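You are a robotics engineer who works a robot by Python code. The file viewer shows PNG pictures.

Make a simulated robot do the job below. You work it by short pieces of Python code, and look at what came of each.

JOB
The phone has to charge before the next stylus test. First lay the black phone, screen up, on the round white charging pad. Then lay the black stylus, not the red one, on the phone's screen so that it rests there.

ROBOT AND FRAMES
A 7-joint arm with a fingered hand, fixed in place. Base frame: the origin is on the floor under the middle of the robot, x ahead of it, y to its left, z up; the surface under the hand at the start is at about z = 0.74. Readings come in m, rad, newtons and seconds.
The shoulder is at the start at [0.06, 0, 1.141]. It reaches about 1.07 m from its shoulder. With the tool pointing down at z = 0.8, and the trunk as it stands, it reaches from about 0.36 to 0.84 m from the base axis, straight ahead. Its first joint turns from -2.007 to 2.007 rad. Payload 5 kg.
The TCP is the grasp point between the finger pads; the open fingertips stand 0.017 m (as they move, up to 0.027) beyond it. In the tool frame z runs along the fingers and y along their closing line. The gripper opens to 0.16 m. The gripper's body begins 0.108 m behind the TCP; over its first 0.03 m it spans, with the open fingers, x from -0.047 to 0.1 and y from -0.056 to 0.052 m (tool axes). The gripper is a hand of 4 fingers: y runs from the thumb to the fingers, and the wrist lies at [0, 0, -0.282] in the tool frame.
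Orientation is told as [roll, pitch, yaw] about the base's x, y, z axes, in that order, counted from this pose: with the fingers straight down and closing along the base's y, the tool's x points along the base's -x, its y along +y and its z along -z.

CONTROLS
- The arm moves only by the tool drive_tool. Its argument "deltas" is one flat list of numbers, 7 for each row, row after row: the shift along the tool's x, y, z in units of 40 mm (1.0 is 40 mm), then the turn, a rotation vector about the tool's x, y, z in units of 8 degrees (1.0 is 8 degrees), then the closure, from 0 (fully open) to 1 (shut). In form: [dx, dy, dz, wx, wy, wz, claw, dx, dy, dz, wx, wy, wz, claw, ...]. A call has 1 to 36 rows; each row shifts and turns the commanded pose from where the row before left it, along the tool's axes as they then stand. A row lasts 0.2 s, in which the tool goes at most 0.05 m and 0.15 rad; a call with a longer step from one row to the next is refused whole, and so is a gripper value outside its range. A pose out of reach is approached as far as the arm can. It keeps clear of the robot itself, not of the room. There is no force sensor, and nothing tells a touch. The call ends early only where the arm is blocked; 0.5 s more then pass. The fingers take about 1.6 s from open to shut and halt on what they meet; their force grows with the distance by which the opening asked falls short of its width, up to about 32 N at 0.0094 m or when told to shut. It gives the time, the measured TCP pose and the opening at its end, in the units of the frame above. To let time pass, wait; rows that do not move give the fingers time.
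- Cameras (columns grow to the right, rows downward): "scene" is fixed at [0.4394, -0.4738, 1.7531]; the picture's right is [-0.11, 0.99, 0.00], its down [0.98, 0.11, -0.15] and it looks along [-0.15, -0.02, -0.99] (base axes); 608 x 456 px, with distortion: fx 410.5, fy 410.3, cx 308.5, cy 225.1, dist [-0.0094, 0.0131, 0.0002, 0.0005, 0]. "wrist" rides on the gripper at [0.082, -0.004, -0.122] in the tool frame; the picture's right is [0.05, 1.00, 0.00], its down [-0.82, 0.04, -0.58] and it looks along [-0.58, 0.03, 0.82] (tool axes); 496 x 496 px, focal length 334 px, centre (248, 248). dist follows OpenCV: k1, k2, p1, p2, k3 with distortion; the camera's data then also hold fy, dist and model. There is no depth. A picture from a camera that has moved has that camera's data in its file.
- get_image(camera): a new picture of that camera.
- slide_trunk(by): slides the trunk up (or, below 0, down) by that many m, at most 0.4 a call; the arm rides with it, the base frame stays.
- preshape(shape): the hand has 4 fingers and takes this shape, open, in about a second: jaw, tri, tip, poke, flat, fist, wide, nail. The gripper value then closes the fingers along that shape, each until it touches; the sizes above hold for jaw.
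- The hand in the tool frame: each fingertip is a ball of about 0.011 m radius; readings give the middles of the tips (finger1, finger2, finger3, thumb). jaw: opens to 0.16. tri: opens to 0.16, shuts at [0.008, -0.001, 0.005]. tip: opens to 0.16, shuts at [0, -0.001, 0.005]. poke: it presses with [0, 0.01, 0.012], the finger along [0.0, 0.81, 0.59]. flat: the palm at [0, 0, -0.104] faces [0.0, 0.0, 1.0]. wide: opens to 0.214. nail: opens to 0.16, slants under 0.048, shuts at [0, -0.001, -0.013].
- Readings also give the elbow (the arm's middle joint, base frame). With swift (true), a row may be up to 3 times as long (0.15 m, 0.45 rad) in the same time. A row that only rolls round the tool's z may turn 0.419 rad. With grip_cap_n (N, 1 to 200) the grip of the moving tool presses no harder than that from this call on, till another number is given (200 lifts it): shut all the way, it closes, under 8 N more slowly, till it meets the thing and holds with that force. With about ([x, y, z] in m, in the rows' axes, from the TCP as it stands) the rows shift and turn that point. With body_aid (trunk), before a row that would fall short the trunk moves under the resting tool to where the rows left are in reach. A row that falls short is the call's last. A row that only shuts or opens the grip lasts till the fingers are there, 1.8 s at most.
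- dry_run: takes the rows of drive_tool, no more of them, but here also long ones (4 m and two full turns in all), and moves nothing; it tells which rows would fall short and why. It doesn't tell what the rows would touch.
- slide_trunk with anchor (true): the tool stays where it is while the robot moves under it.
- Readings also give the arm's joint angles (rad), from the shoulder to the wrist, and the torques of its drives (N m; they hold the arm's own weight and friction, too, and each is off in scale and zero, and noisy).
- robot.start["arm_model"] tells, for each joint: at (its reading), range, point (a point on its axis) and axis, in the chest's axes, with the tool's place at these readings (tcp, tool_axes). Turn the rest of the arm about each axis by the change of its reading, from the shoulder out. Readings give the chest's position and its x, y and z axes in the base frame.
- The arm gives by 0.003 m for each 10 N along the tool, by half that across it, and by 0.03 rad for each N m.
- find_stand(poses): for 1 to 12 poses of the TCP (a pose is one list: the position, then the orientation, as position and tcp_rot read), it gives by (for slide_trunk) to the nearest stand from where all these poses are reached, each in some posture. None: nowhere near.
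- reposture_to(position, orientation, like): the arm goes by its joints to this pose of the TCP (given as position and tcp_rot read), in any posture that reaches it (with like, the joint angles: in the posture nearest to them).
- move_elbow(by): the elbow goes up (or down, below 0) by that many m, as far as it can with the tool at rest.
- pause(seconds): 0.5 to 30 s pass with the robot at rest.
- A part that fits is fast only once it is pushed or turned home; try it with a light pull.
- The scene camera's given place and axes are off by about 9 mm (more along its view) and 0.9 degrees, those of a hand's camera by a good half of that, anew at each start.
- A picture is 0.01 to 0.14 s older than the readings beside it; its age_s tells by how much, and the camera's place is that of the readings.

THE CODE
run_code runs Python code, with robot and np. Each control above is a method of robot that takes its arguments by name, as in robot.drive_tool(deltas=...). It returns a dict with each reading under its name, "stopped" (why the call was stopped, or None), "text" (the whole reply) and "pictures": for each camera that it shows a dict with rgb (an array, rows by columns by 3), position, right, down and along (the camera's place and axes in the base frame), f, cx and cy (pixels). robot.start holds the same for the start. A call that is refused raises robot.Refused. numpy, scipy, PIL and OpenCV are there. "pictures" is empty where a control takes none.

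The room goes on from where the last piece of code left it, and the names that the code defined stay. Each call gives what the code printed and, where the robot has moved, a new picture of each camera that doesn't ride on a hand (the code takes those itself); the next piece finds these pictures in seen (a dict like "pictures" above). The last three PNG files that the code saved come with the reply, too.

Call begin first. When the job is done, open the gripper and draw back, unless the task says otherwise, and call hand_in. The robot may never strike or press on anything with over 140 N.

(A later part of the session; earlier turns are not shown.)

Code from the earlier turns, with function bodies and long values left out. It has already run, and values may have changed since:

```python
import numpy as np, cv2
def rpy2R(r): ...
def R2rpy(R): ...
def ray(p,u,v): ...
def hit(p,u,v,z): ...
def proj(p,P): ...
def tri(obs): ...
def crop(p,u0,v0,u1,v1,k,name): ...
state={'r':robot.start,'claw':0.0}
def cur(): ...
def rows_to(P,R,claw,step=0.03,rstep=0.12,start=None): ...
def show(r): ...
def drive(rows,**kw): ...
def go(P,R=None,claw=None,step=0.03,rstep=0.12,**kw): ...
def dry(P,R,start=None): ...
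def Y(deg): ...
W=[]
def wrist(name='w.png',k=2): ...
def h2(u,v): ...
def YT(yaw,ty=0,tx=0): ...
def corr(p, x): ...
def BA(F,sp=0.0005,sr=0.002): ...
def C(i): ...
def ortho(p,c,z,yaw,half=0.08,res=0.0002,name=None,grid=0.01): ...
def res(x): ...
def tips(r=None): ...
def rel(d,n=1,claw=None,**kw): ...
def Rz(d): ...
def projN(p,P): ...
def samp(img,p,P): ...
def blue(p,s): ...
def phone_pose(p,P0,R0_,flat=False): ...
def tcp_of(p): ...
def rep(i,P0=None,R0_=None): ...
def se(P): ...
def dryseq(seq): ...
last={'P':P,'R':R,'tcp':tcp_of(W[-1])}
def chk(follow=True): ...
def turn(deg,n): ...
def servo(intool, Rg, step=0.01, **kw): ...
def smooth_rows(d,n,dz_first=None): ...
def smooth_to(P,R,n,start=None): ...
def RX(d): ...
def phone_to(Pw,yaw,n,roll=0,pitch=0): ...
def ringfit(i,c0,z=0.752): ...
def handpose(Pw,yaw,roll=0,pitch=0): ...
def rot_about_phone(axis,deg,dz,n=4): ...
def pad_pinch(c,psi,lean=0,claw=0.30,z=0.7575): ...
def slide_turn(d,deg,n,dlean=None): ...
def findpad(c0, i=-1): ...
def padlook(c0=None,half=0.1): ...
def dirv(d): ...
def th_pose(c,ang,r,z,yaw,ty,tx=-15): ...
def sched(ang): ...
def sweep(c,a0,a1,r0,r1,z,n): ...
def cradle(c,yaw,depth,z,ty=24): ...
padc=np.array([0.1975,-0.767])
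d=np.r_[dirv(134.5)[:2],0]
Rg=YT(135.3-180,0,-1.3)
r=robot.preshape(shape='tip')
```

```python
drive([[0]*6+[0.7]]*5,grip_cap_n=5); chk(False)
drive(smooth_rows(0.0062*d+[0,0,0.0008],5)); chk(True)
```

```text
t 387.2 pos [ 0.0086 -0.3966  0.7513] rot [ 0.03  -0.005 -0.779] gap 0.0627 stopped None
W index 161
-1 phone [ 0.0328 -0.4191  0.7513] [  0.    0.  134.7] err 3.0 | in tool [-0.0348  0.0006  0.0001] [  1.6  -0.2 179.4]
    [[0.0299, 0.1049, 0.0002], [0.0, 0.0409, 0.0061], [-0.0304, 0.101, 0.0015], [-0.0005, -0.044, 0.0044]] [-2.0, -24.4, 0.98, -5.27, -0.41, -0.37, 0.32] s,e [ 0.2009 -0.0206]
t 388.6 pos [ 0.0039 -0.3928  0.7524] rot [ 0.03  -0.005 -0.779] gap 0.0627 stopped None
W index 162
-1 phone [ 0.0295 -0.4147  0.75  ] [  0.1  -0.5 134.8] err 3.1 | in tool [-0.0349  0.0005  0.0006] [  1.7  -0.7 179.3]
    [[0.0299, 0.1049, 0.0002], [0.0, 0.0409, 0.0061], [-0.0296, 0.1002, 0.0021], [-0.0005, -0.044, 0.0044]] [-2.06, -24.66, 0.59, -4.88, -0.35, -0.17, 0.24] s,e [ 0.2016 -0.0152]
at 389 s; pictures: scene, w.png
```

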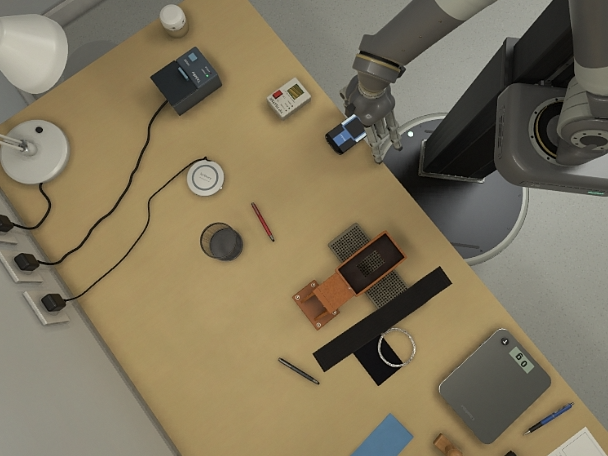

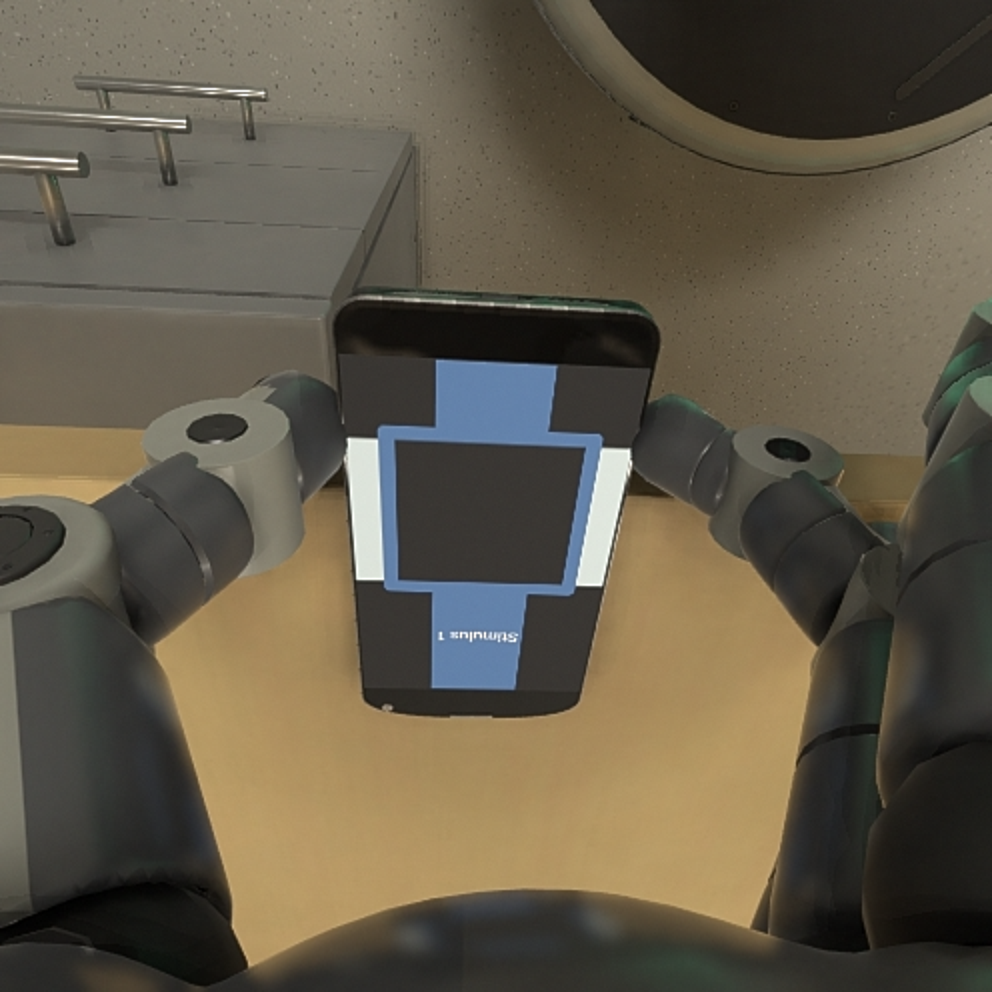

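```python
drive([[0]*6+[c_] for c_ in (0.58,0.54,0.5,0.45,0.4)]); chk(False)
Rg=YT(134.8-180,0,-1.0)
servo([-0.034,-0.001,0.025],Rg)
r=robot.preshape(shape='tri'); state['r']=r; state['claw']=0
drive([[0]*6+[0.45]]*2); chk(False)
servo([-0.0275,-0.001,0.006],Rg); chk(False)
servo([-0.0275,-0.001,-0.0007],Rg,step=0.003); chk(False); print(tips())
```

```text
t 391.0 pos [ 0.0039 -0.3926  0.7525] rot [ 0.03  -0.005 -0.779] gap 0.0942 stopped None
W index 163
-1 phone [ 0.0295 -0.4146  0.7495] [  0.1   0.  134.7] err 3.1 | in tool [-0.0349  0.0005  0.0013] [  1.7  -0.1 179.2]
    [[0.0301, 0.1251, -0.0152], [0.0004, 0.058, 0.0062], [-0.0303, 0.1238, -0.0154], [0.0001, -0.0597, 0.0037]] [-1.95, -23.98, 0.35, -4.86, -0.41, -0.24, 0.25] s,e [ 0.2017 -0.0151]
t 392.0 pos [ 0.0047 -0.3916  0.7758] rot [ 0.024  0.001 -0.786] gap 0.0944 stopped None
t 395.4 pos [ 0.0048 -0.3916  0.7756] rot [ 0.024  0.001 -0.786] gap 0.0888 stopped None
W index 164
-1 phone [ 0.0292 -0.4143  0.7496] [ -0.1   0.2 134.7] err 3.1 | in tool [-0.0339 -0.0011  0.0245] [  1.1   0.2 179.8]
    [[0.0296, 0.0538, 0.0058], [-0.0009, 0.0535, 0.0064], [-0.0299, 0.1227, -0.0123], [0.0006, -0.0564, 0.004]] [-1.26, -23.37, 0.51, -5.84, -0.43, -0.27, 0.25] s,e [ 0.2017 -0.0147]
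t 396.2 pos [ 0.0099 -0.3968  0.7569] rot [ 0.012  0.    -0.794] gap 0.0883 stopped None
W index 165
-1 phone [ 0.0277 -0.416   0.751 ] [ -0.    0.2 134.7] err 3.2 | in tool [-0.0273  0.0001  0.0054] [   0.5    0.2 -179.7]
    [[0.0296, 0.0538, 0.0058], [-0.0009, 0.0535, 0.0064], [-0.0309, 0.1253, -0.015], [0.0006, -0.0564, 0.004]] [-1.23, -24.37, 0.77, -4.83, -0.31, -0.47, 0.23] s,e [ 0.1995 -0.0148]
t 397.1 pos [ 0.0107 -0.395   0.7511] rot [ 0.025  0.001 -0.785] gap 0.0883 stopped None
W index 166
-1 phone [ 0.0284 -0.4161  0.7504] [  0.    0.1 134.6] err 3.0 | in tool [-0.0277 -0.0022  0.    ] [  1.3   0.2 179.7]
    [[0.0296, 0.0538, 0.0058], [-0.0009, 0.0535, 0.0064], [-0.0309, 0.1253, -0.015], [0.0006, -0.0564, 0.004]] [-1.27, -24.85, 0.62, -5.37, -0.3, -0.42, 0.23] s,e [ 0.1998 -0.0154]
[[ 0.0279 -0.3359  0.7467]
 [ 0.0492 -0.3577  0.746 ]
 [ 0.1208 -0.3285  0.7692]
 [-0.0295 -0.4344  0.7457]]
at 397 s; pictures: scene, w.png
```

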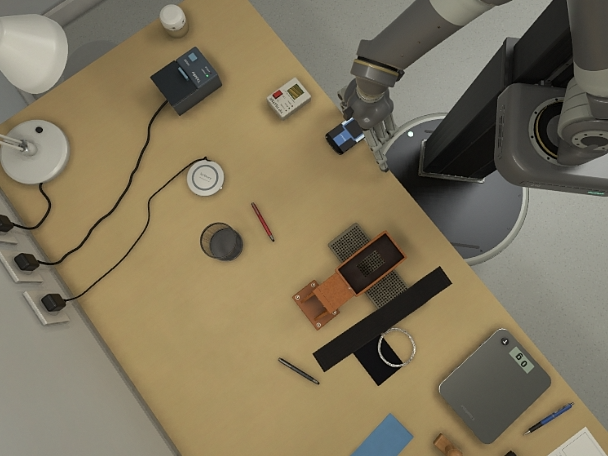

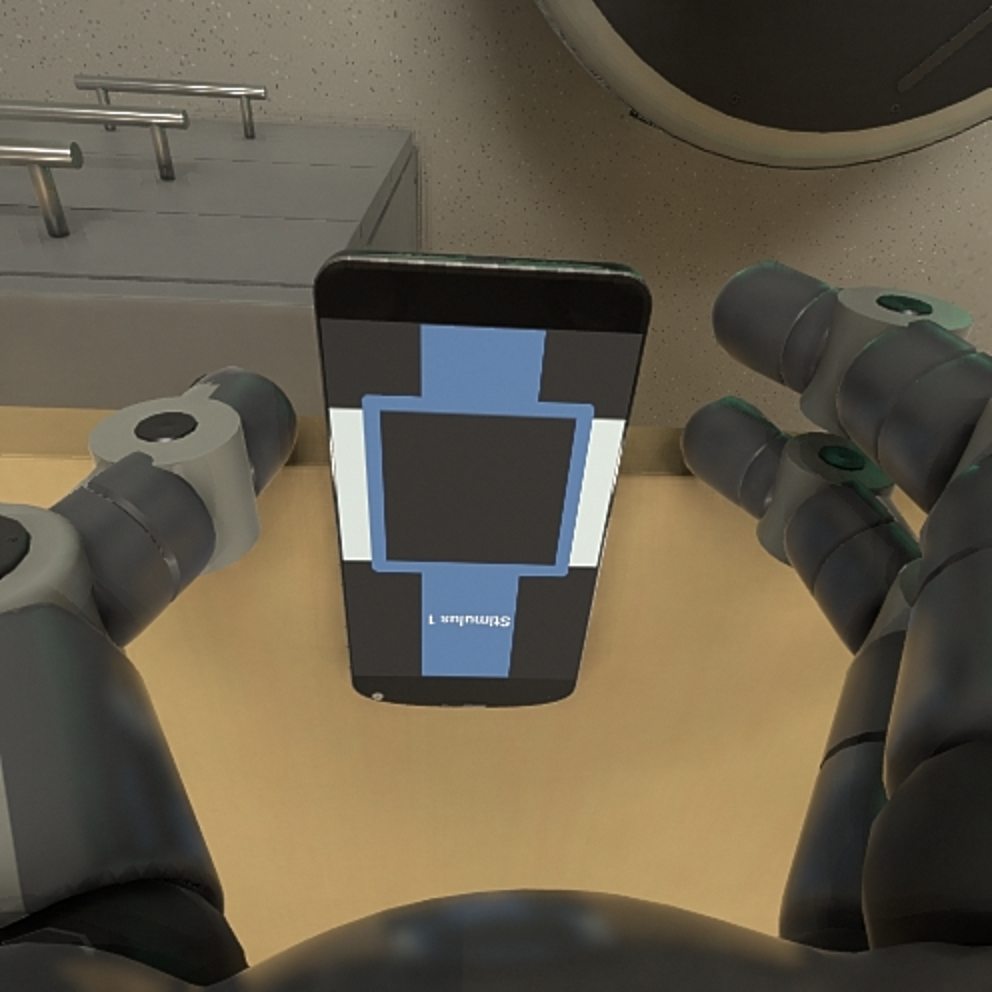

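```python
rel([0,0,-0.001],1)
drive([[0]*6+[1.0]]*4,grip_cap_n=5); chk(False)
drive([[0]*6+[1.0]]*3,grip_cap_n=15)
drive([[0]*6+[1.0]]*3,grip_cap_n=28); chk(False)
drive(smooth_rows(np.array([0,0,0.008]),5)); chk(True)
```

```text
t 397.6 pos [ 0.0107 -0.3951  0.7497] rot [ 0.025  0.005 -0.787] gap 0.0883 stopped None
t 399.8 pos [ 0.0106 -0.3952  0.7496] rot [ 0.025  0.005 -0.787] gap 0.0629 stopped None
W index 167
-1 phone [ 0.0288 -0.4139  0.7507] [  0.1   0.1 134.8] err 3.0 | in tool [-0.028  -0.0001 -0.0013] [  1.4   0.1 179.9]
    [[0.0295, 0.0411, 0.0061], [0.0003, 0.041, 0.0057], [-0.0297, 0.1098, -0.0033], [-0.0013, -0.0451, 0.0044]] [-1.74, -24.15, 0.76, -5.11, -0.34, -0.24, 0.21] s,e [ 0.2017 -0.0141]
t 400.8 pos [ 0.0108 -0.395   0.7498] rot [ 0.025  0.005 -0.787] gap 0.0612 stopped None
t 401.5 pos [ 0.0108 -0.3951  0.7499] rot [ 0.026 -0.001 -0.788] gap 0.06 stopped None
W index 168
-1 phone [ 0.0303 -0.4132  0.7511] [  0.2  -0.3 136. ] err 3.0 | in tool [-0.028   0.0005 -0.0013] [   1.6   -0.3 -178.9]
    [[0.0302, 0.0392, 0.0066], [-0.0006, 0.039, 0.0059], [-0.0301, 0.0972, 0.0028], [0.0004, -0.0435, 0.0038]] [-1.02, -24.24, 0.82, -4.97, -0.38, -0.22, 0.19] s,e [ 0.2033 -0.0147]
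t 403.0 pos [ 0.0107 -0.3945  0.7585] rot [ 0.024  0.002 -0.785] gap 0.06 stopped None
W index 169
-1 phone [ 0.0309 -0.4139  0.7591] [  0.5  -1.6 136.1] err 3.0 | in tool [-0.0282  0.0006 -0.0005] [   1.8   -1.4 -178.9]
    [[0.0302, 0.0392, 0.0066], [-0.0006, 0.039, 0.0059], [-0.0302, 0.0949, 0.0035], [0.0004, -0.0435, 0.0038]] [-1.64, -24.2, 0.68, -6.08, -0.35, -0.33, 0.28] s,e [ 0.2032 -0.0156]
at 403 s; pictures: scene, w.png
```

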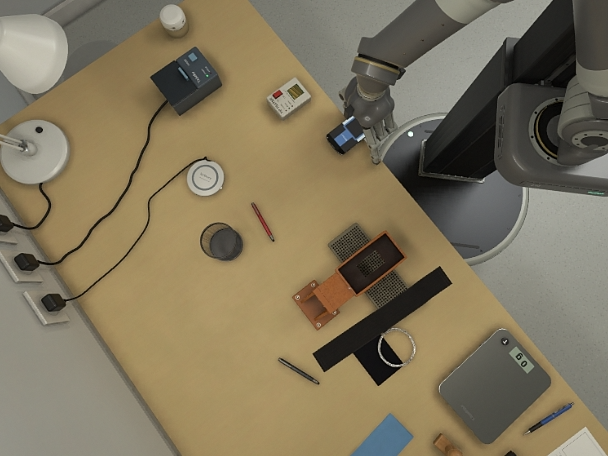

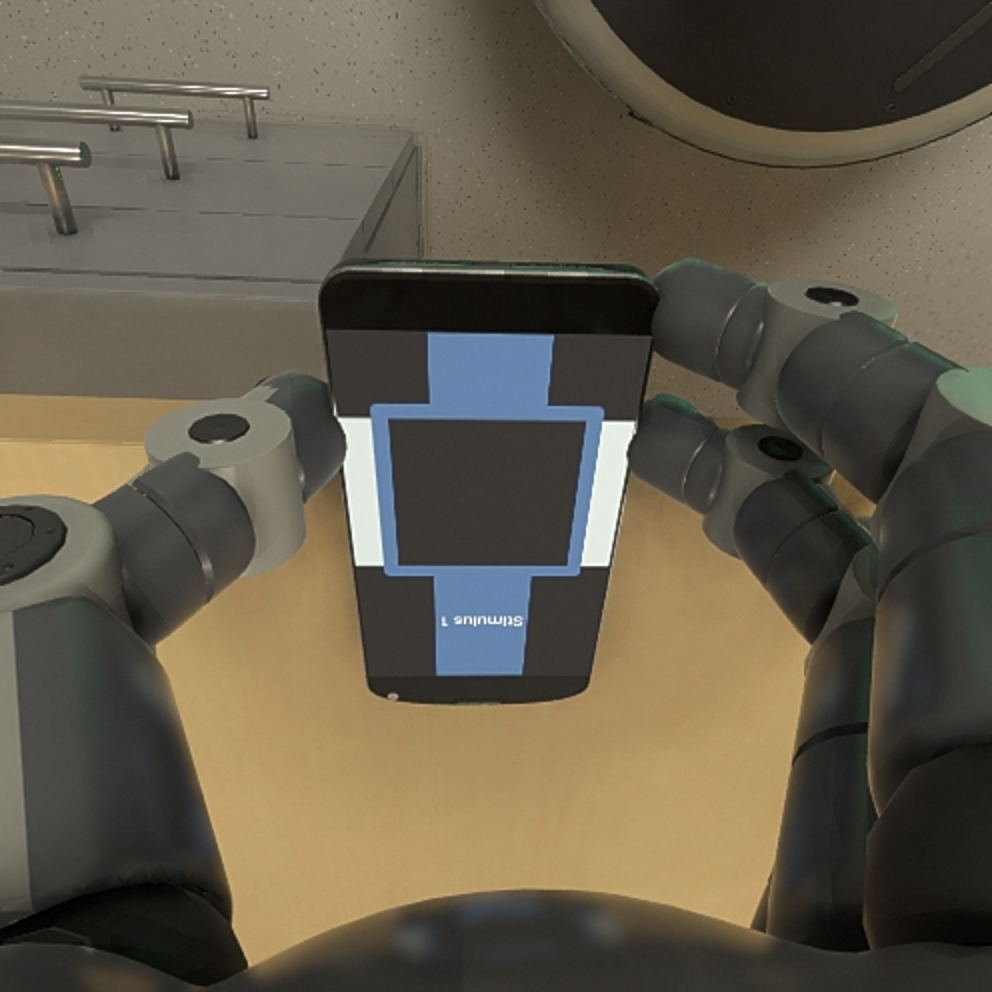

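```python
phone_to([0.10,-0.50,0.772],125,14); chk(True)
phone_to([0.145,-0.68,0.774],88,20); chk(True); print(state['r']['joint angles'])
```

```text
t 406.1 pos [ 0.0837 -0.4777  0.7695] rot [ 0.035 -0.027 -0.977] gap 0.06 stopped None
W index 170
-1 phone [ 0.1003 -0.4999  0.7707] [ -0.2   0.1 125.2] err 3.0 | in tool [-0.0282  0.0007 -0.0004] [   1.8   -1.4 -178.8]
    [[0.0302, 0.0392, 0.0066], [-0.0006, 0.039, 0.0059], [-0.0302, 0.0949, 0.0035], [0.0004, -0.0435, 0.0038]] [-1.23, -28.36, 1.17, -6.67, -0.26, -0.48, 0.16] s,e [ 0.1913 -0.1255]
t 410.8 pos [ 0.1456 -0.6525  0.7731] rot [ 0.031 -0.025 -1.634] gap 0.0598 stopped None
W index 171
-1 phone [ 0.1443 -0.6796  0.7742] [ 0.3 -0.1 87.7] err 3.3 | in tool [-0.0282  0.0008 -0.0003] [   1.9   -1.7 -178.7]
    [[0.0302, 0.0392, 0.0066], [-0.0006, 0.039, 0.0059], [-0.0302, 0.0949, 0.0035], [0.0004, -0.0435, 0.0038]] [-1.18, -36.19, -1.69, -9.71, -0.33, -0.45, 0.24] s,e [ 0.095  -0.2835]
[1.335, 0.885, -0.18, 1.396, -0.044, 0.99, -1.792]
at 411 s; pictures: scene, w.png
```

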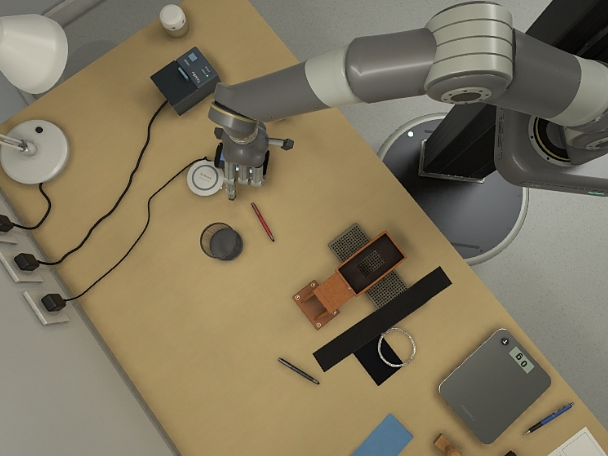

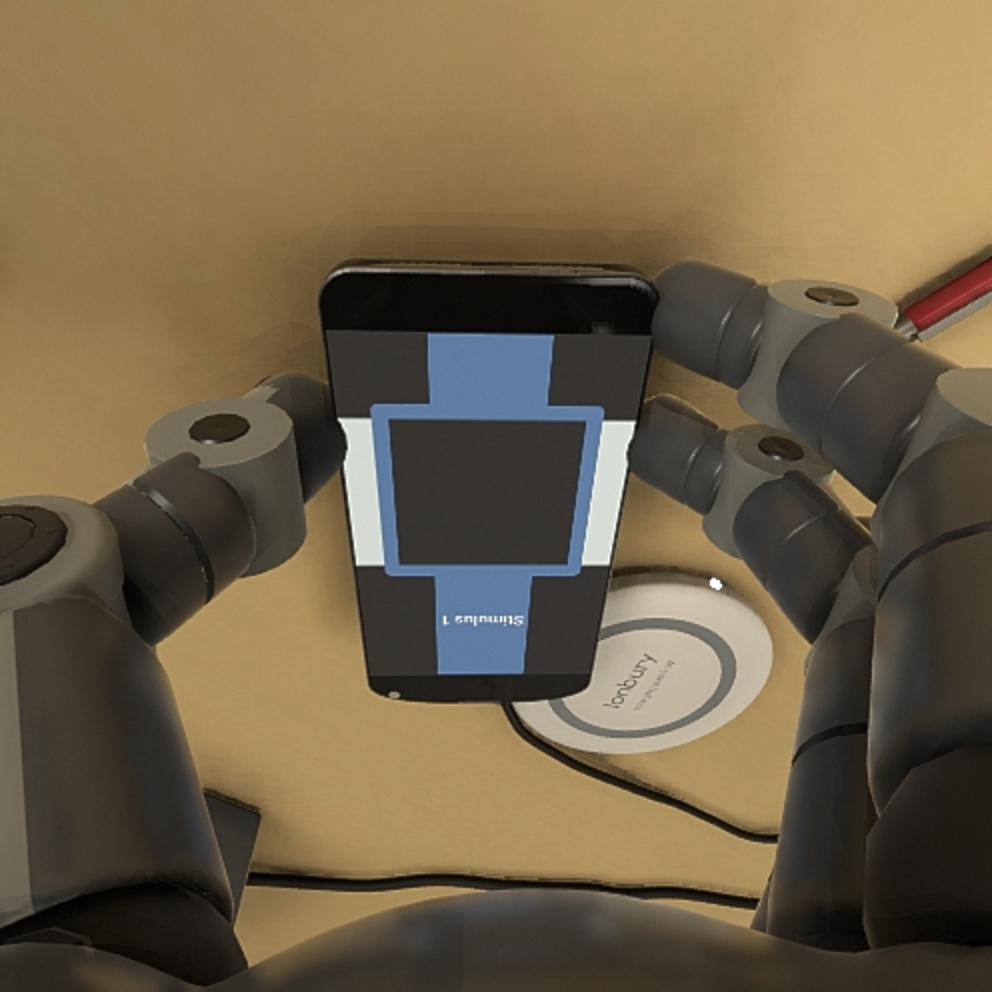

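```python
pc=ringfit(len(W)-1,padc)
if pc is None: pc=padc
tgt=np.array([pc[0],pc[1]])+0.010*dirv(85)[:2]; print(tgt)
phone_to([tgt[0],tgt[1],0.774],85,12); chk(True)
ortho(C(-1),pc,0.7525,0,half=0.1,res=0.00025,name='a.png'); print(tips())
```

```text
ring 77 [ 0.1982 -0.7664] rel. start [0.027  0.0016] 0.07
[ 0.199  -0.7564]
t 413.4 pos [ 0.201  -0.7288  0.7734] rot [ 0.029 -0.028 -1.675] gap 0.0598 stopped None
W index 172
-1 phone [ 0.1984 -0.7547  0.7736] [ 0.3 -0.1 85.4] err 3.2 | in tool [-0.0282  0.0007 -0.0003] [   1.9   -1.7 -178.7]
    [[0.0302, 0.0392, 0.0066], [-0.0006, 0.039, 0.0059], [-0.0302, 0.0949, 0.0035], [0.0004, -0.0435, 0.0038]] [-1.58, -41.74, -1.81, -11.18, -0.16, -0.56, 0.27] s,e [ 0.08   -0.3749]
[[ 0.2433 -0.703   0.7671]
 [ 0.2399 -0.7336  0.7687]
 [ 0.2923 -0.7687  0.7735]
 [ 0.1579 -0.724   0.7683]]
at 413 s; pictures: scene, w.png, a.png
```

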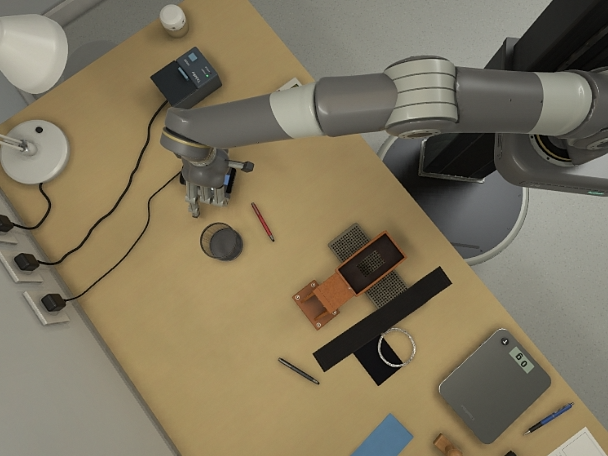

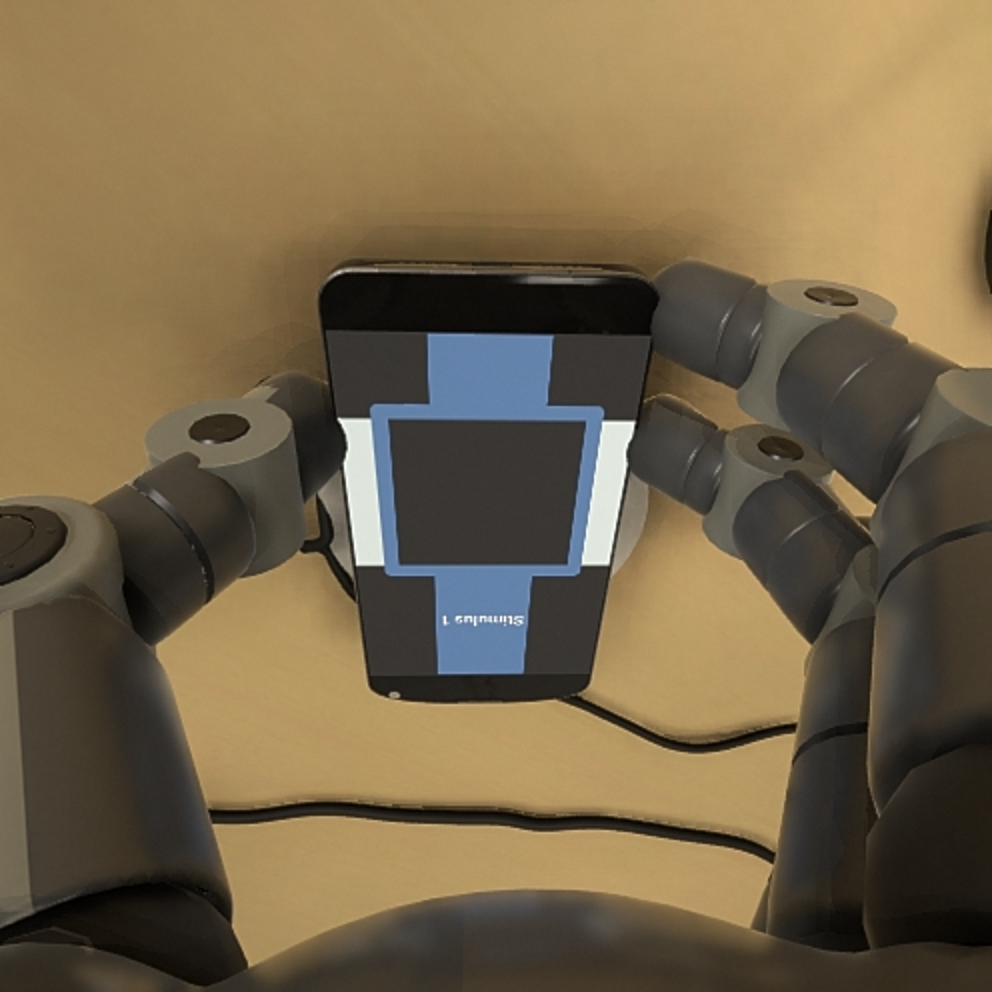

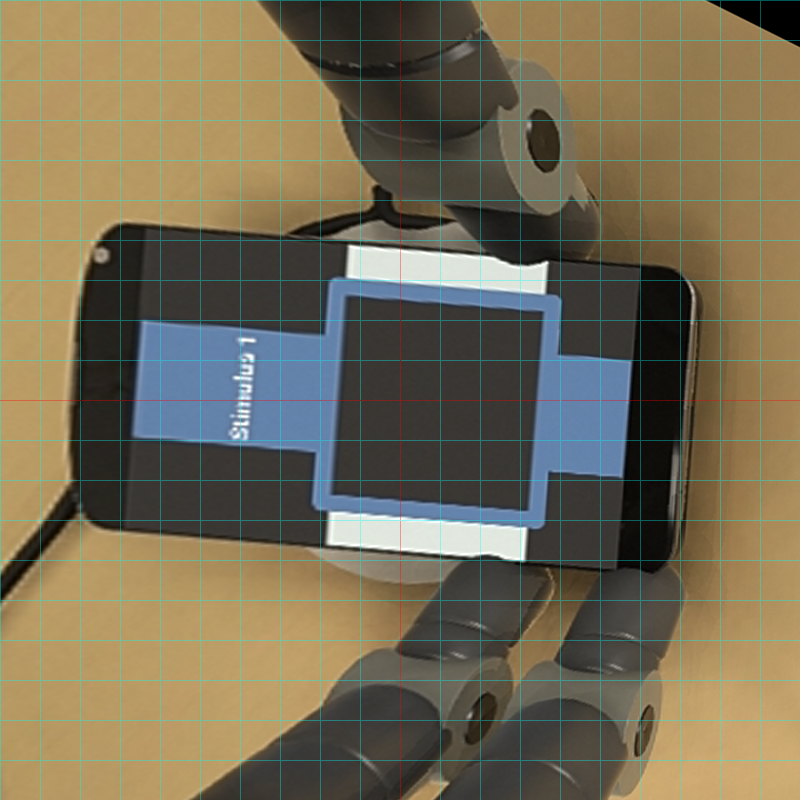

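```python
phone_to([tgt[0],tgt[1]+0.0005,0.7655],85,6); chk(True)
phone_to([tgt[0],tgt[1]+0.0005,0.7622],85,4); chk(True)
ortho(C(-1),pc,0.7525,0,half=0.1,res=0.00025,name='a.png'); print(tips())
```

```text
t 414.9 pos [ 0.2021 -0.7305  0.7647] rot [ 0.038 -0.027 -1.682] gap 0.0598 stopped None
W index 173
-1 phone [ 0.1989 -0.7576  0.7648] [-0.2 -0.2 85. ] err 3.2 | in tool [-0.0282  0.0007 -0.0003] [   1.9   -1.7 -178.7]
    [[0.0302, 0.0392, 0.0066], [-0.0006, 0.039, 0.0059], [-0.0302, 0.0949, 0.0035], [0.0004, -0.0435, 0.0038]] [-1.56, -41.1, -1.23, -11.75, -0.32, -0.5, 0.26] s,e [ 0.0784 -0.3772]
t 416.0 pos [ 0.2016 -0.7288  0.7629] rot [ 0.041 -0.034 -1.683] gap 0.0598 stopped None
W index 174
-1 phone [ 0.1981 -0.7551  0.7633] [-0.4  0.2 85. ] err 3.2 | in tool [-0.0282  0.0007 -0.0003] [   1.9   -1.7 -178.7]
    [[0.0302, 0.0392, 0.0066], [-0.0006, 0.039, 0.0059], [-0.0302, 0.0949, 0.0035], [0.0004, -0.0435, 0.0038]] [-1.53, -41.14, -1.35, -10.97, -0.31, -0.37, 0.26] s,e [ 0.0795 -0.3749]
[[ 0.2442 -0.7034  0.7569]
 [ 0.2405 -0.7339  0.7586]
 [ 0.2926 -0.7694  0.7643]
 [ 0.1586 -0.7237  0.7573]]
at 416 s; pictures: scene, w.png, a.png
```

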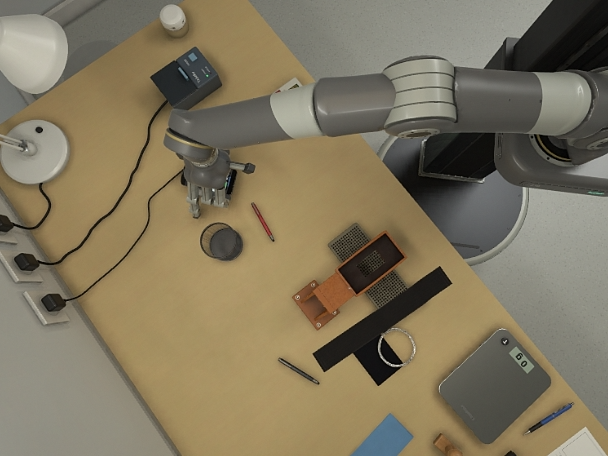

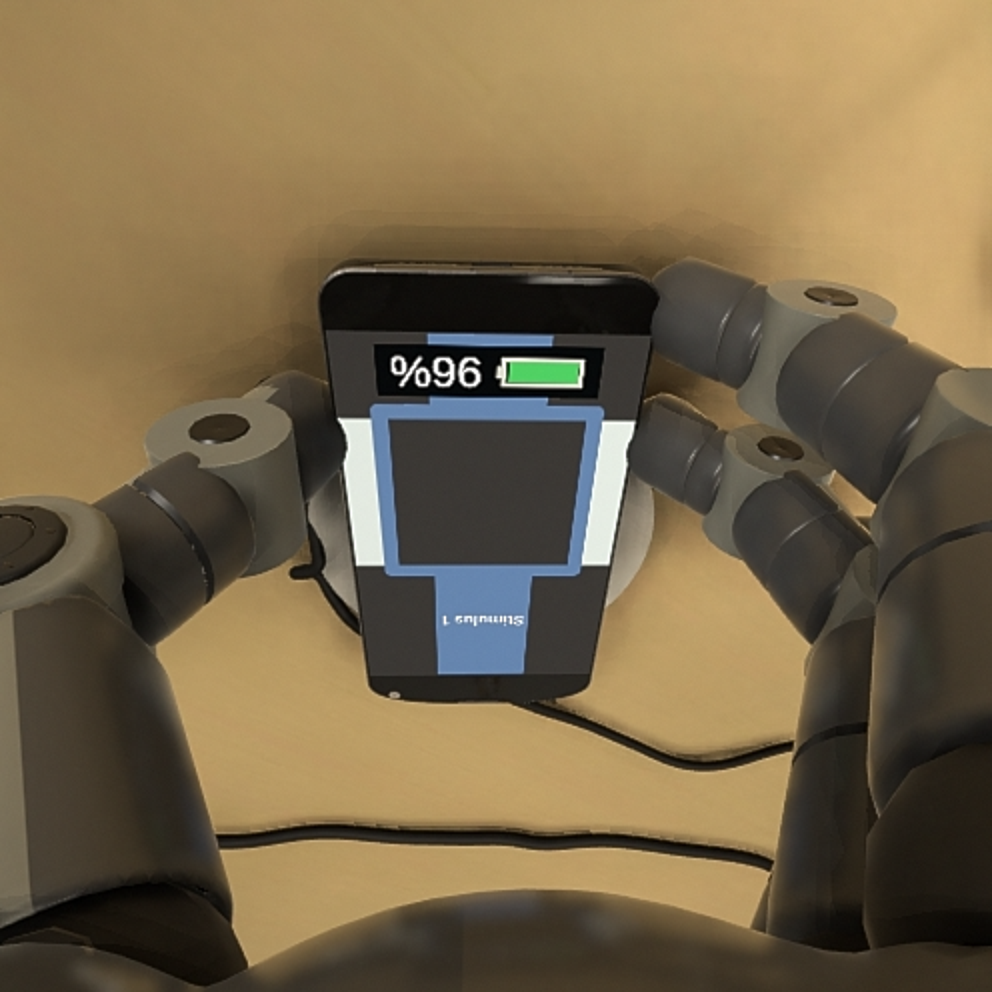

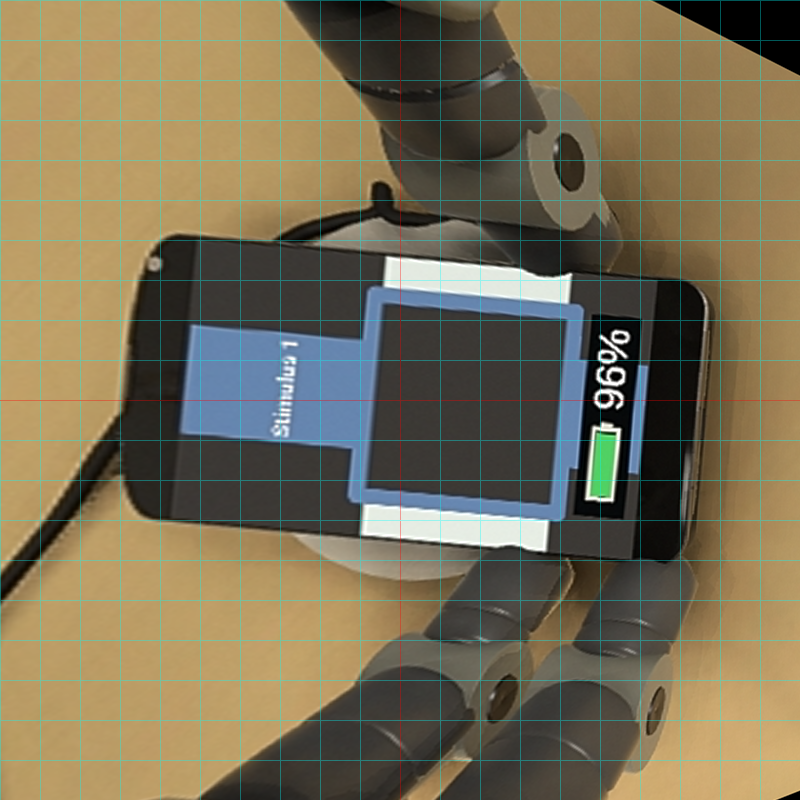

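```python
rel([0,-0.0005,-0.0015],2); chk(True)
drive([[0]*6+[1.0]]*3,grip_cap_n=6); chk(True)
drive([[0]*6+[1.0]]*3,grip_cap_n=2); chk(True)
```

```text
t 416.7 pos [ 0.2024 -0.7289  0.7614] rot [ 0.041 -0.034 -1.683] gap 0.0598 stopped None
W index 175
-1 phone [ 0.1995 -0.756   0.7605] [-0.4  0.1 85. ] err 3.2 | in tool [-0.0282  0.0007 -0.0002] [   1.9   -1.7 -178.7]
    [[0.0302, 0.0392, 0.0066], [-0.0006, 0.039, 0.0059], [-0.0302, 0.0949, 0.0035], [0.0004, -0.0435, 0.0038]] [-1.26, -41.07, -1.12, -11.41, -0.27, -0.5, 0.23] s,e [ 0.0799 -0.3765]
t 417.8 pos [ 0.2024 -0.7289  0.7618] rot [ 0.041 -0.034 -1.683] gap 0.0614 stopped None
W index 176
-1 phone [ 0.1987 -0.756   0.7605] [-0.9  0.3 84.7] err 3.2 | in tool [-0.0282 -0.      0.0001] [   1.3   -1.5 -179. ]
    [[0.0302, 0.0392, 0.0066], [0.0002, 0.04, 0.0057], [-0.0303, 0.0955, 0.0047], [0.0005, -0.0448, 0.0041]] [-1.87, -40.33, -1.58, -10.95, -0.21, -0.47, 0.19] s,e [ 0.0793 -0.376 ]
t 418.9 pos [ 0.2024 -0.729   0.7618] rot [ 0.041 -0.034 -1.683] gap 0.0624 stopped None
W index 177
-1 phone [ 0.199  -0.7561  0.76  ] [-0.4 -0.1 84.6] err 3.2 | in tool [-0.0283  0.0002  0.0006] [   1.8   -1.9 -179.1]
    [[0.0292, 0.0401, 0.0054], [-0.0003, 0.0407, 0.0061], [-0.03, 0.1105, -0.0047], [-0.0003, -0.0465, 0.0035]] [-1.86, -40.08, -1.25, -11.54, -0.24, -0.33, 0.21] s,e [ 0.0794 -0.3762]
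at 419 s; pictures: scene, w.png
```

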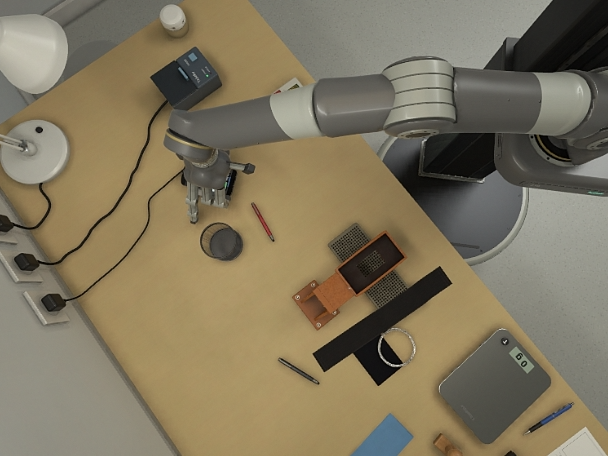

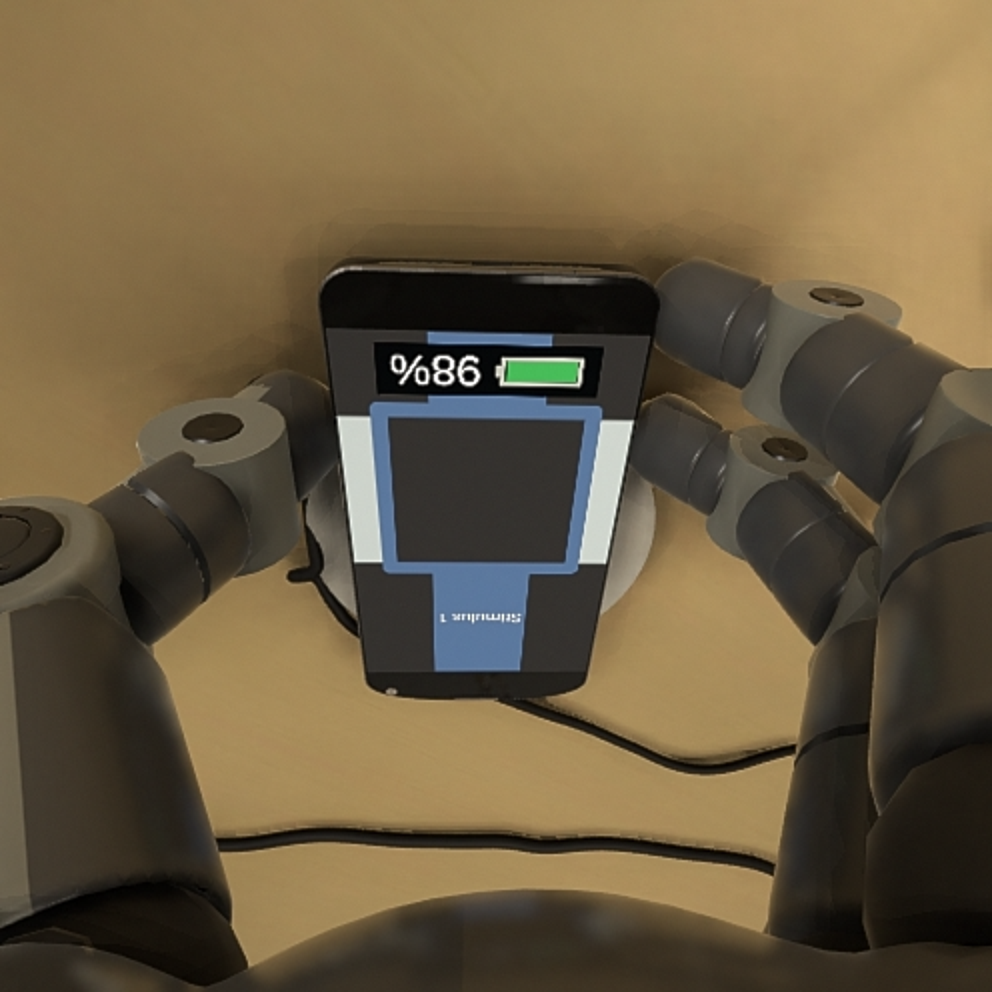

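```python
drive([[0]*6+[c_] for c_ in (0.58,0.54,0.5,0.47,0.47)],grip_cap_n=5); chk(False)
drive(smooth_rows(np.array([0,0,0.03]),7)); chk(False)
drive(smooth_to([0.19,-0.745,0.86],Y(265),10)); chk(False)
ortho(C(-1),pc,0.7525,0,half=0.1,res=0.00025,name='a.png')
```

```text
t 421.0 pos [ 0.2015 -0.7293  0.7618] rot [ 0.042 -0.035 -1.684] gap 0.0837 stopped None
W index 178
-1 phone [ 0.1979 -0.7561  0.76  ] [-0.   0.1 84.6] err 3.1 | in tool [-0.0282  0.0002  0.0011] [   2.1   -1.9 -179.1]
    [[0.0288, 0.0524, 0.0068], [-0.0003, 0.0521, 0.0058], [-0.03, 0.1221, -0.0118], [0.0001, -0.0541, 0.0045]] [-1.62, -39.8, -0.99, -10.3, -0.31, -0.43, 0.2] s,e [ 0.0787 -0.3755]
t 422.6 pos [ 0.202  -0.7294  0.7908] rot [ 0.042 -0.035 -1.684] gap 0.084 stopped None
W index 179
-1 phone [ 0.1981 -0.7569  0.7607] [ 0.2  0.1 84.5] err 3.1 | in tool [-0.0271 -0.0014  0.0304] [   2.3   -1.9 -179.1]
    [[0.0288, 0.0524, 0.0068], [-0.0003, 0.0521, 0.0058], [-0.03, 0.1221, -0.0118], [0.0001, -0.0541, 0.0045]] [-0.63, -40.14, -1.98, -10.97, -0.31, -0.37, 0.23] s,e [ 0.0782 -0.3762]
t 424.8 pos [ 0.1903 -0.7448  0.8596] rot [-0.007  0.    -1.658] gap 0.084 stopped None
W index 180
-1 phone [ 0.1982 -0.7566  0.7611] [ 0.2  0.3 84.5] err 3.3 | in tool [-0.0114  0.0099  0.0988] [ -0.4   0.3 179.5]
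    [[0.0288, 0.0524, 0.0068], [-0.0003, 0.0521, 0.0058], [-0.03, 0.1221, -0.0118], [-0.0002, -0.0548, 0.0042]] [-1.6, -39.73, -1.42, -11.47, -0.5, -0.37, 0.21] s,e [ 0.0786 -0.376 ]
at 425 s; pictures: scene, w.png, a.png
```

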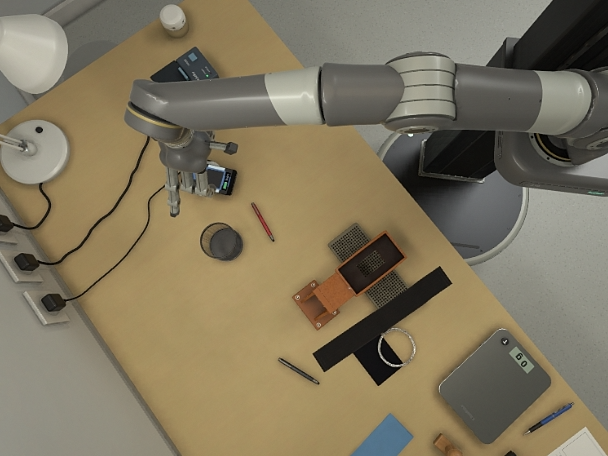

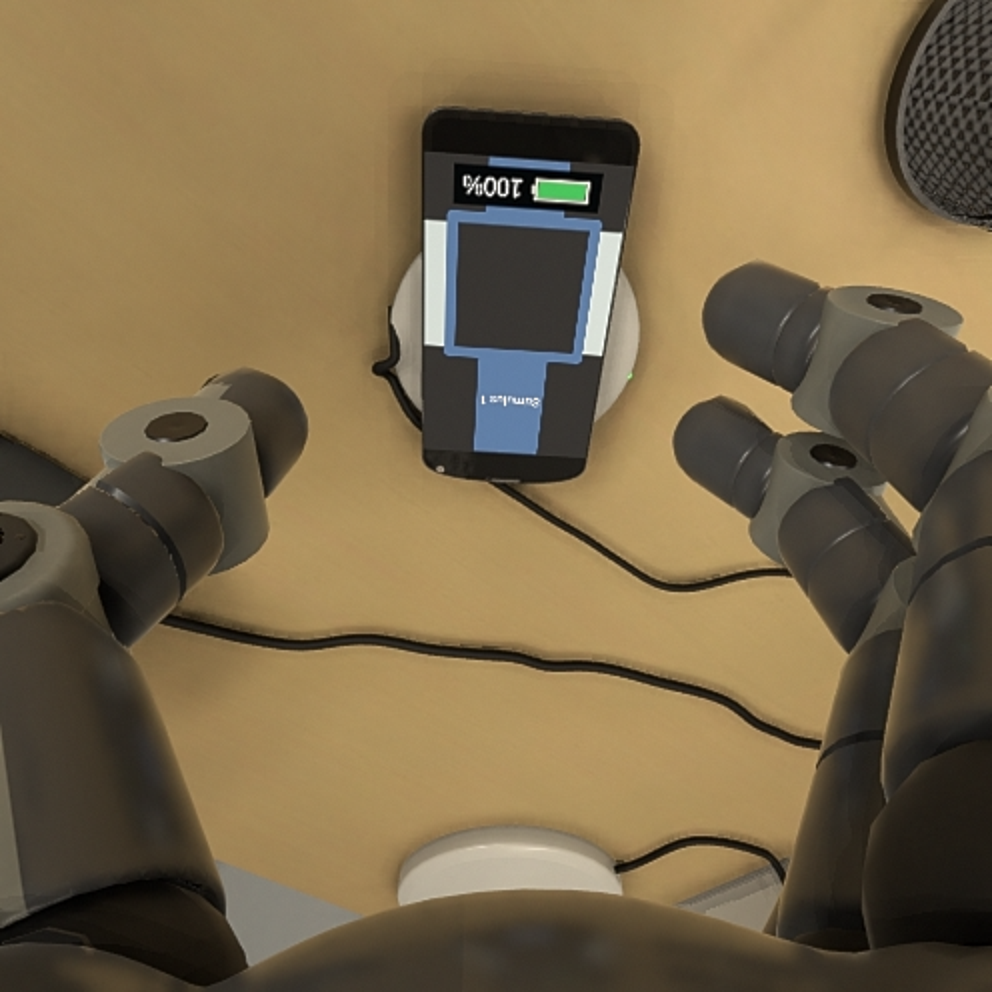

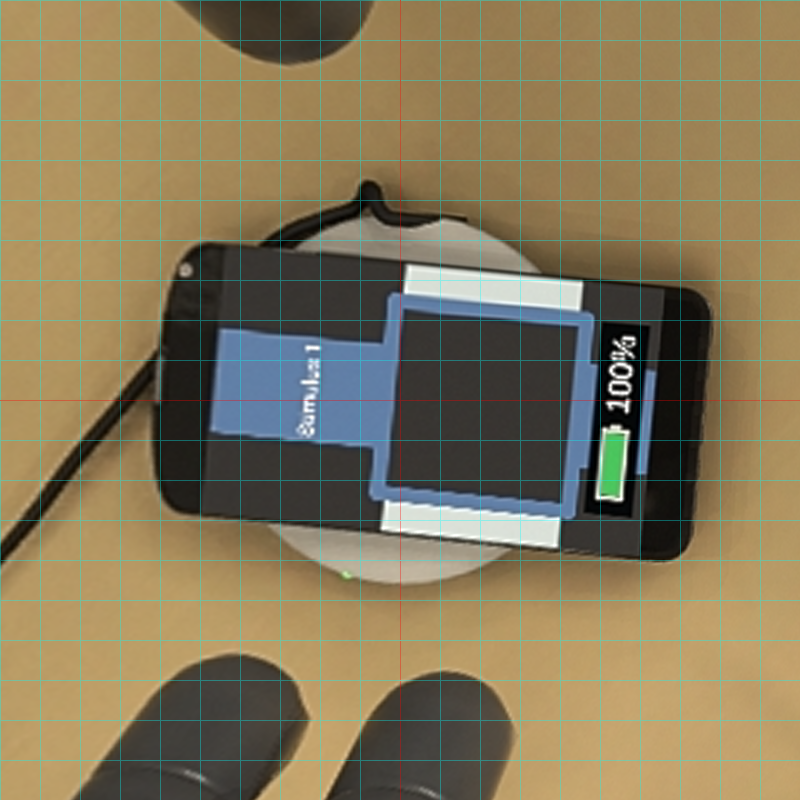

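```python
placed=(last['P'].copy(),last['R'].copy())
dryseq([(np.array([0.22,-0.68,0.96]),Y(260)),(np.array([0.60,-0.50,0.96]),Y(246)),(np.array([0.633,-0.479,0.84]),Y(246)),(np.array([0.633,-0.479,0.74]),Y(246))])
drive(smooth_to([0.22,-0.68,0.96],Y(260),10))
drive(smooth_to([0.60,-0.50,0.96],Y(246),24))
r=robot.preshape(shape='nail'); state['r']=r; state['claw']=0; print(r['fingertips'],r['finger_gap'],r['joint angles'])
drive(smooth_to([0.633,-0.479,0.85],Y(246),12))
wrist(); ortho(C(-1),(0.633,-0.479),0.745,66,half=0.1,res=0.00022,name='a.png')
```

```text
10 every row is in reach
fingertips at the last pose, as now bent (base frame): [[0.693, -0.472, 0.735], [0.681, -0.5, 0.736], [0.733, -0.556, 0.754], [0.583, -0.456, 0.738]]
t 427.1 pos [ 0.2208 -0.6797  0.9607] rot [ 0.002 -0.002 -1.747] gap 0.084 stopped None
t 432.0 pos [ 0.5997 -0.4998  0.9598] rot [-0.004  0.001 -1.989] gap 0.084 stopped None
[[0.0294, 0.1199, -0.011], [0.0002, 0.0907, 0.0061], [-0.03, 0.1221, -0.0118], [-0.0009, -0.0914, 0.0051]] 0.1601 [0.646, 0.981, -0.283, 0.717, -0.312, 1.77, -0.962]
t 435.6 pos [ 0.6316 -0.4797  0.8504] rot [-0.003  0.001 -1.989] gap 0.1601 stopped None
W index 181
at 436 s; pictures: scene, w.png, a.png
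```

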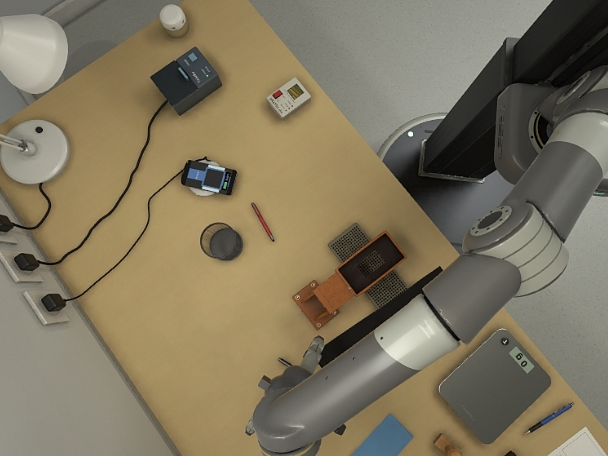

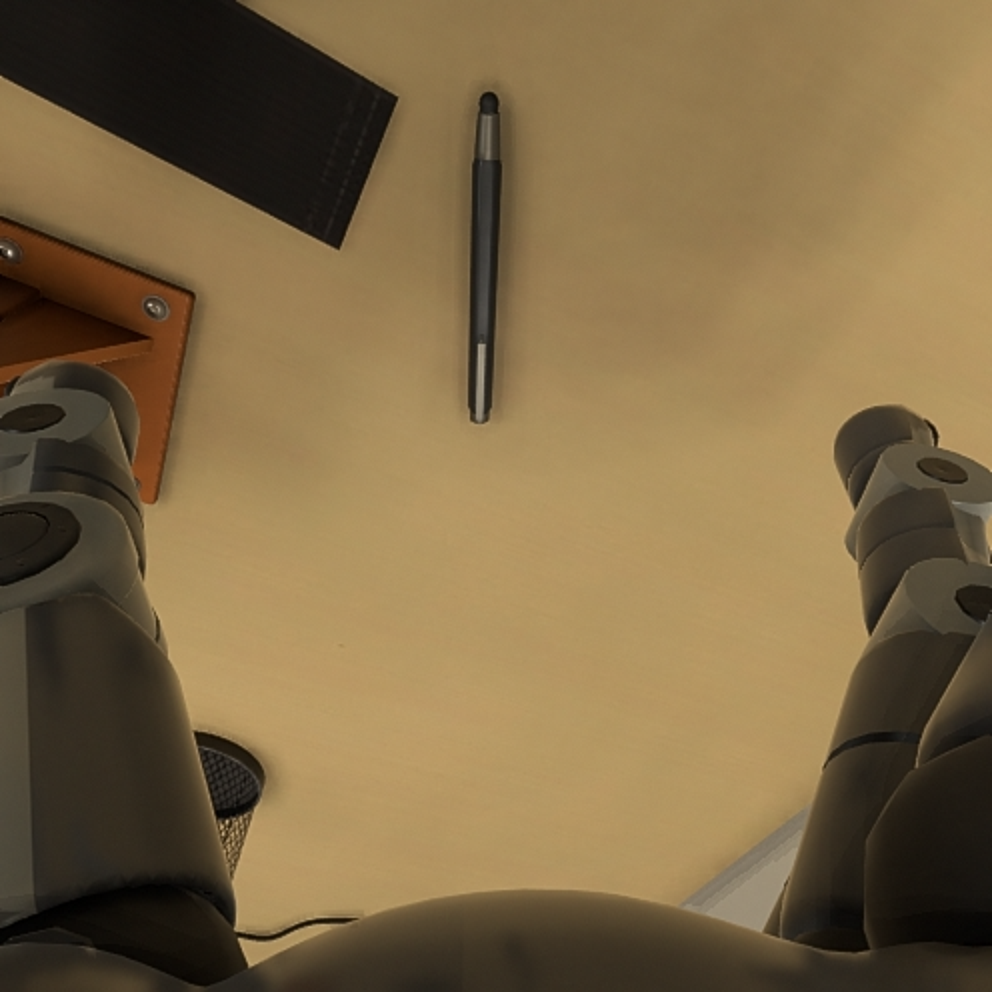

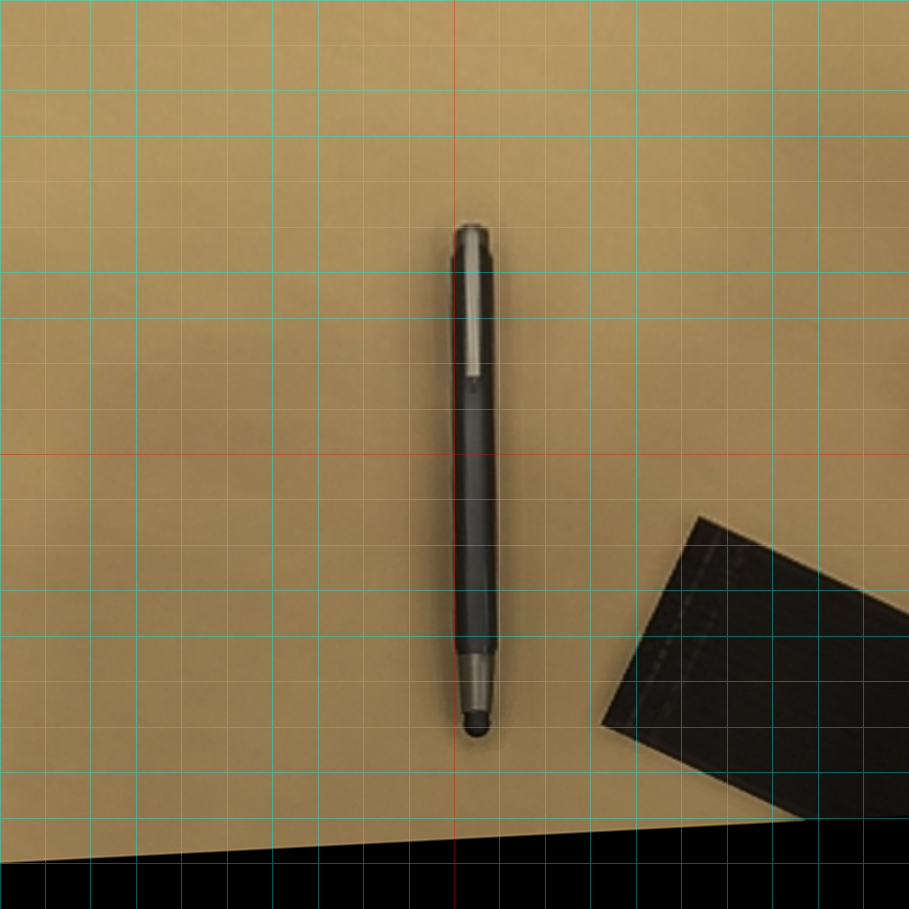

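```python
sty=np.array([0.631,-0.4728,0.7445]); syaw=66.6
drive([[0]*6+[0.87]]*3,grip_cap_n=20); print(state['r']['fingertips'],state['r']['finger_gap'])
drive(smooth_to([sty[0],sty[1],0.775],Y(syaw+180),12)); print(state['r']['fingertips'],tips())
wrist(); ortho(C(-1),sty,0.7445,syaw,half=0.08,res=0.0002,name='a.png')
```

```text
t 439.3 pos [ 0.6316 -0.4796  0.8507] rot [-0.003  0.001 -1.989] gap 0.0205 stopped None
[[0.0295, 0.1235, -0.0142], [0.0001, 0.0213, -0.0115], [-0.0301, 0.124, -0.0148], [0.0002, -0.0239, -0.014]] 0.0205
t 442.0 pos [ 0.6318 -0.4729  0.7752] rot [ 0.008  0.001 -1.981] gap 0.021 stopped None
[[0.0295, 0.1235, -0.0142], [0.0001, 0.0213, -0.0115], [-0.0295, 0.1249, -0.0152], [0.0002, -0.0239, -0.014]] [[ 0.7567 -0.4951  0.7904]
 [ 0.6513 -0.4813  0.7869]
 [ 0.7345 -0.5497  0.7914]
 [ 0.6099 -0.4632  0.789 ]]
W index 182
at 442 s; pictures: scene, w.png, a.png
```

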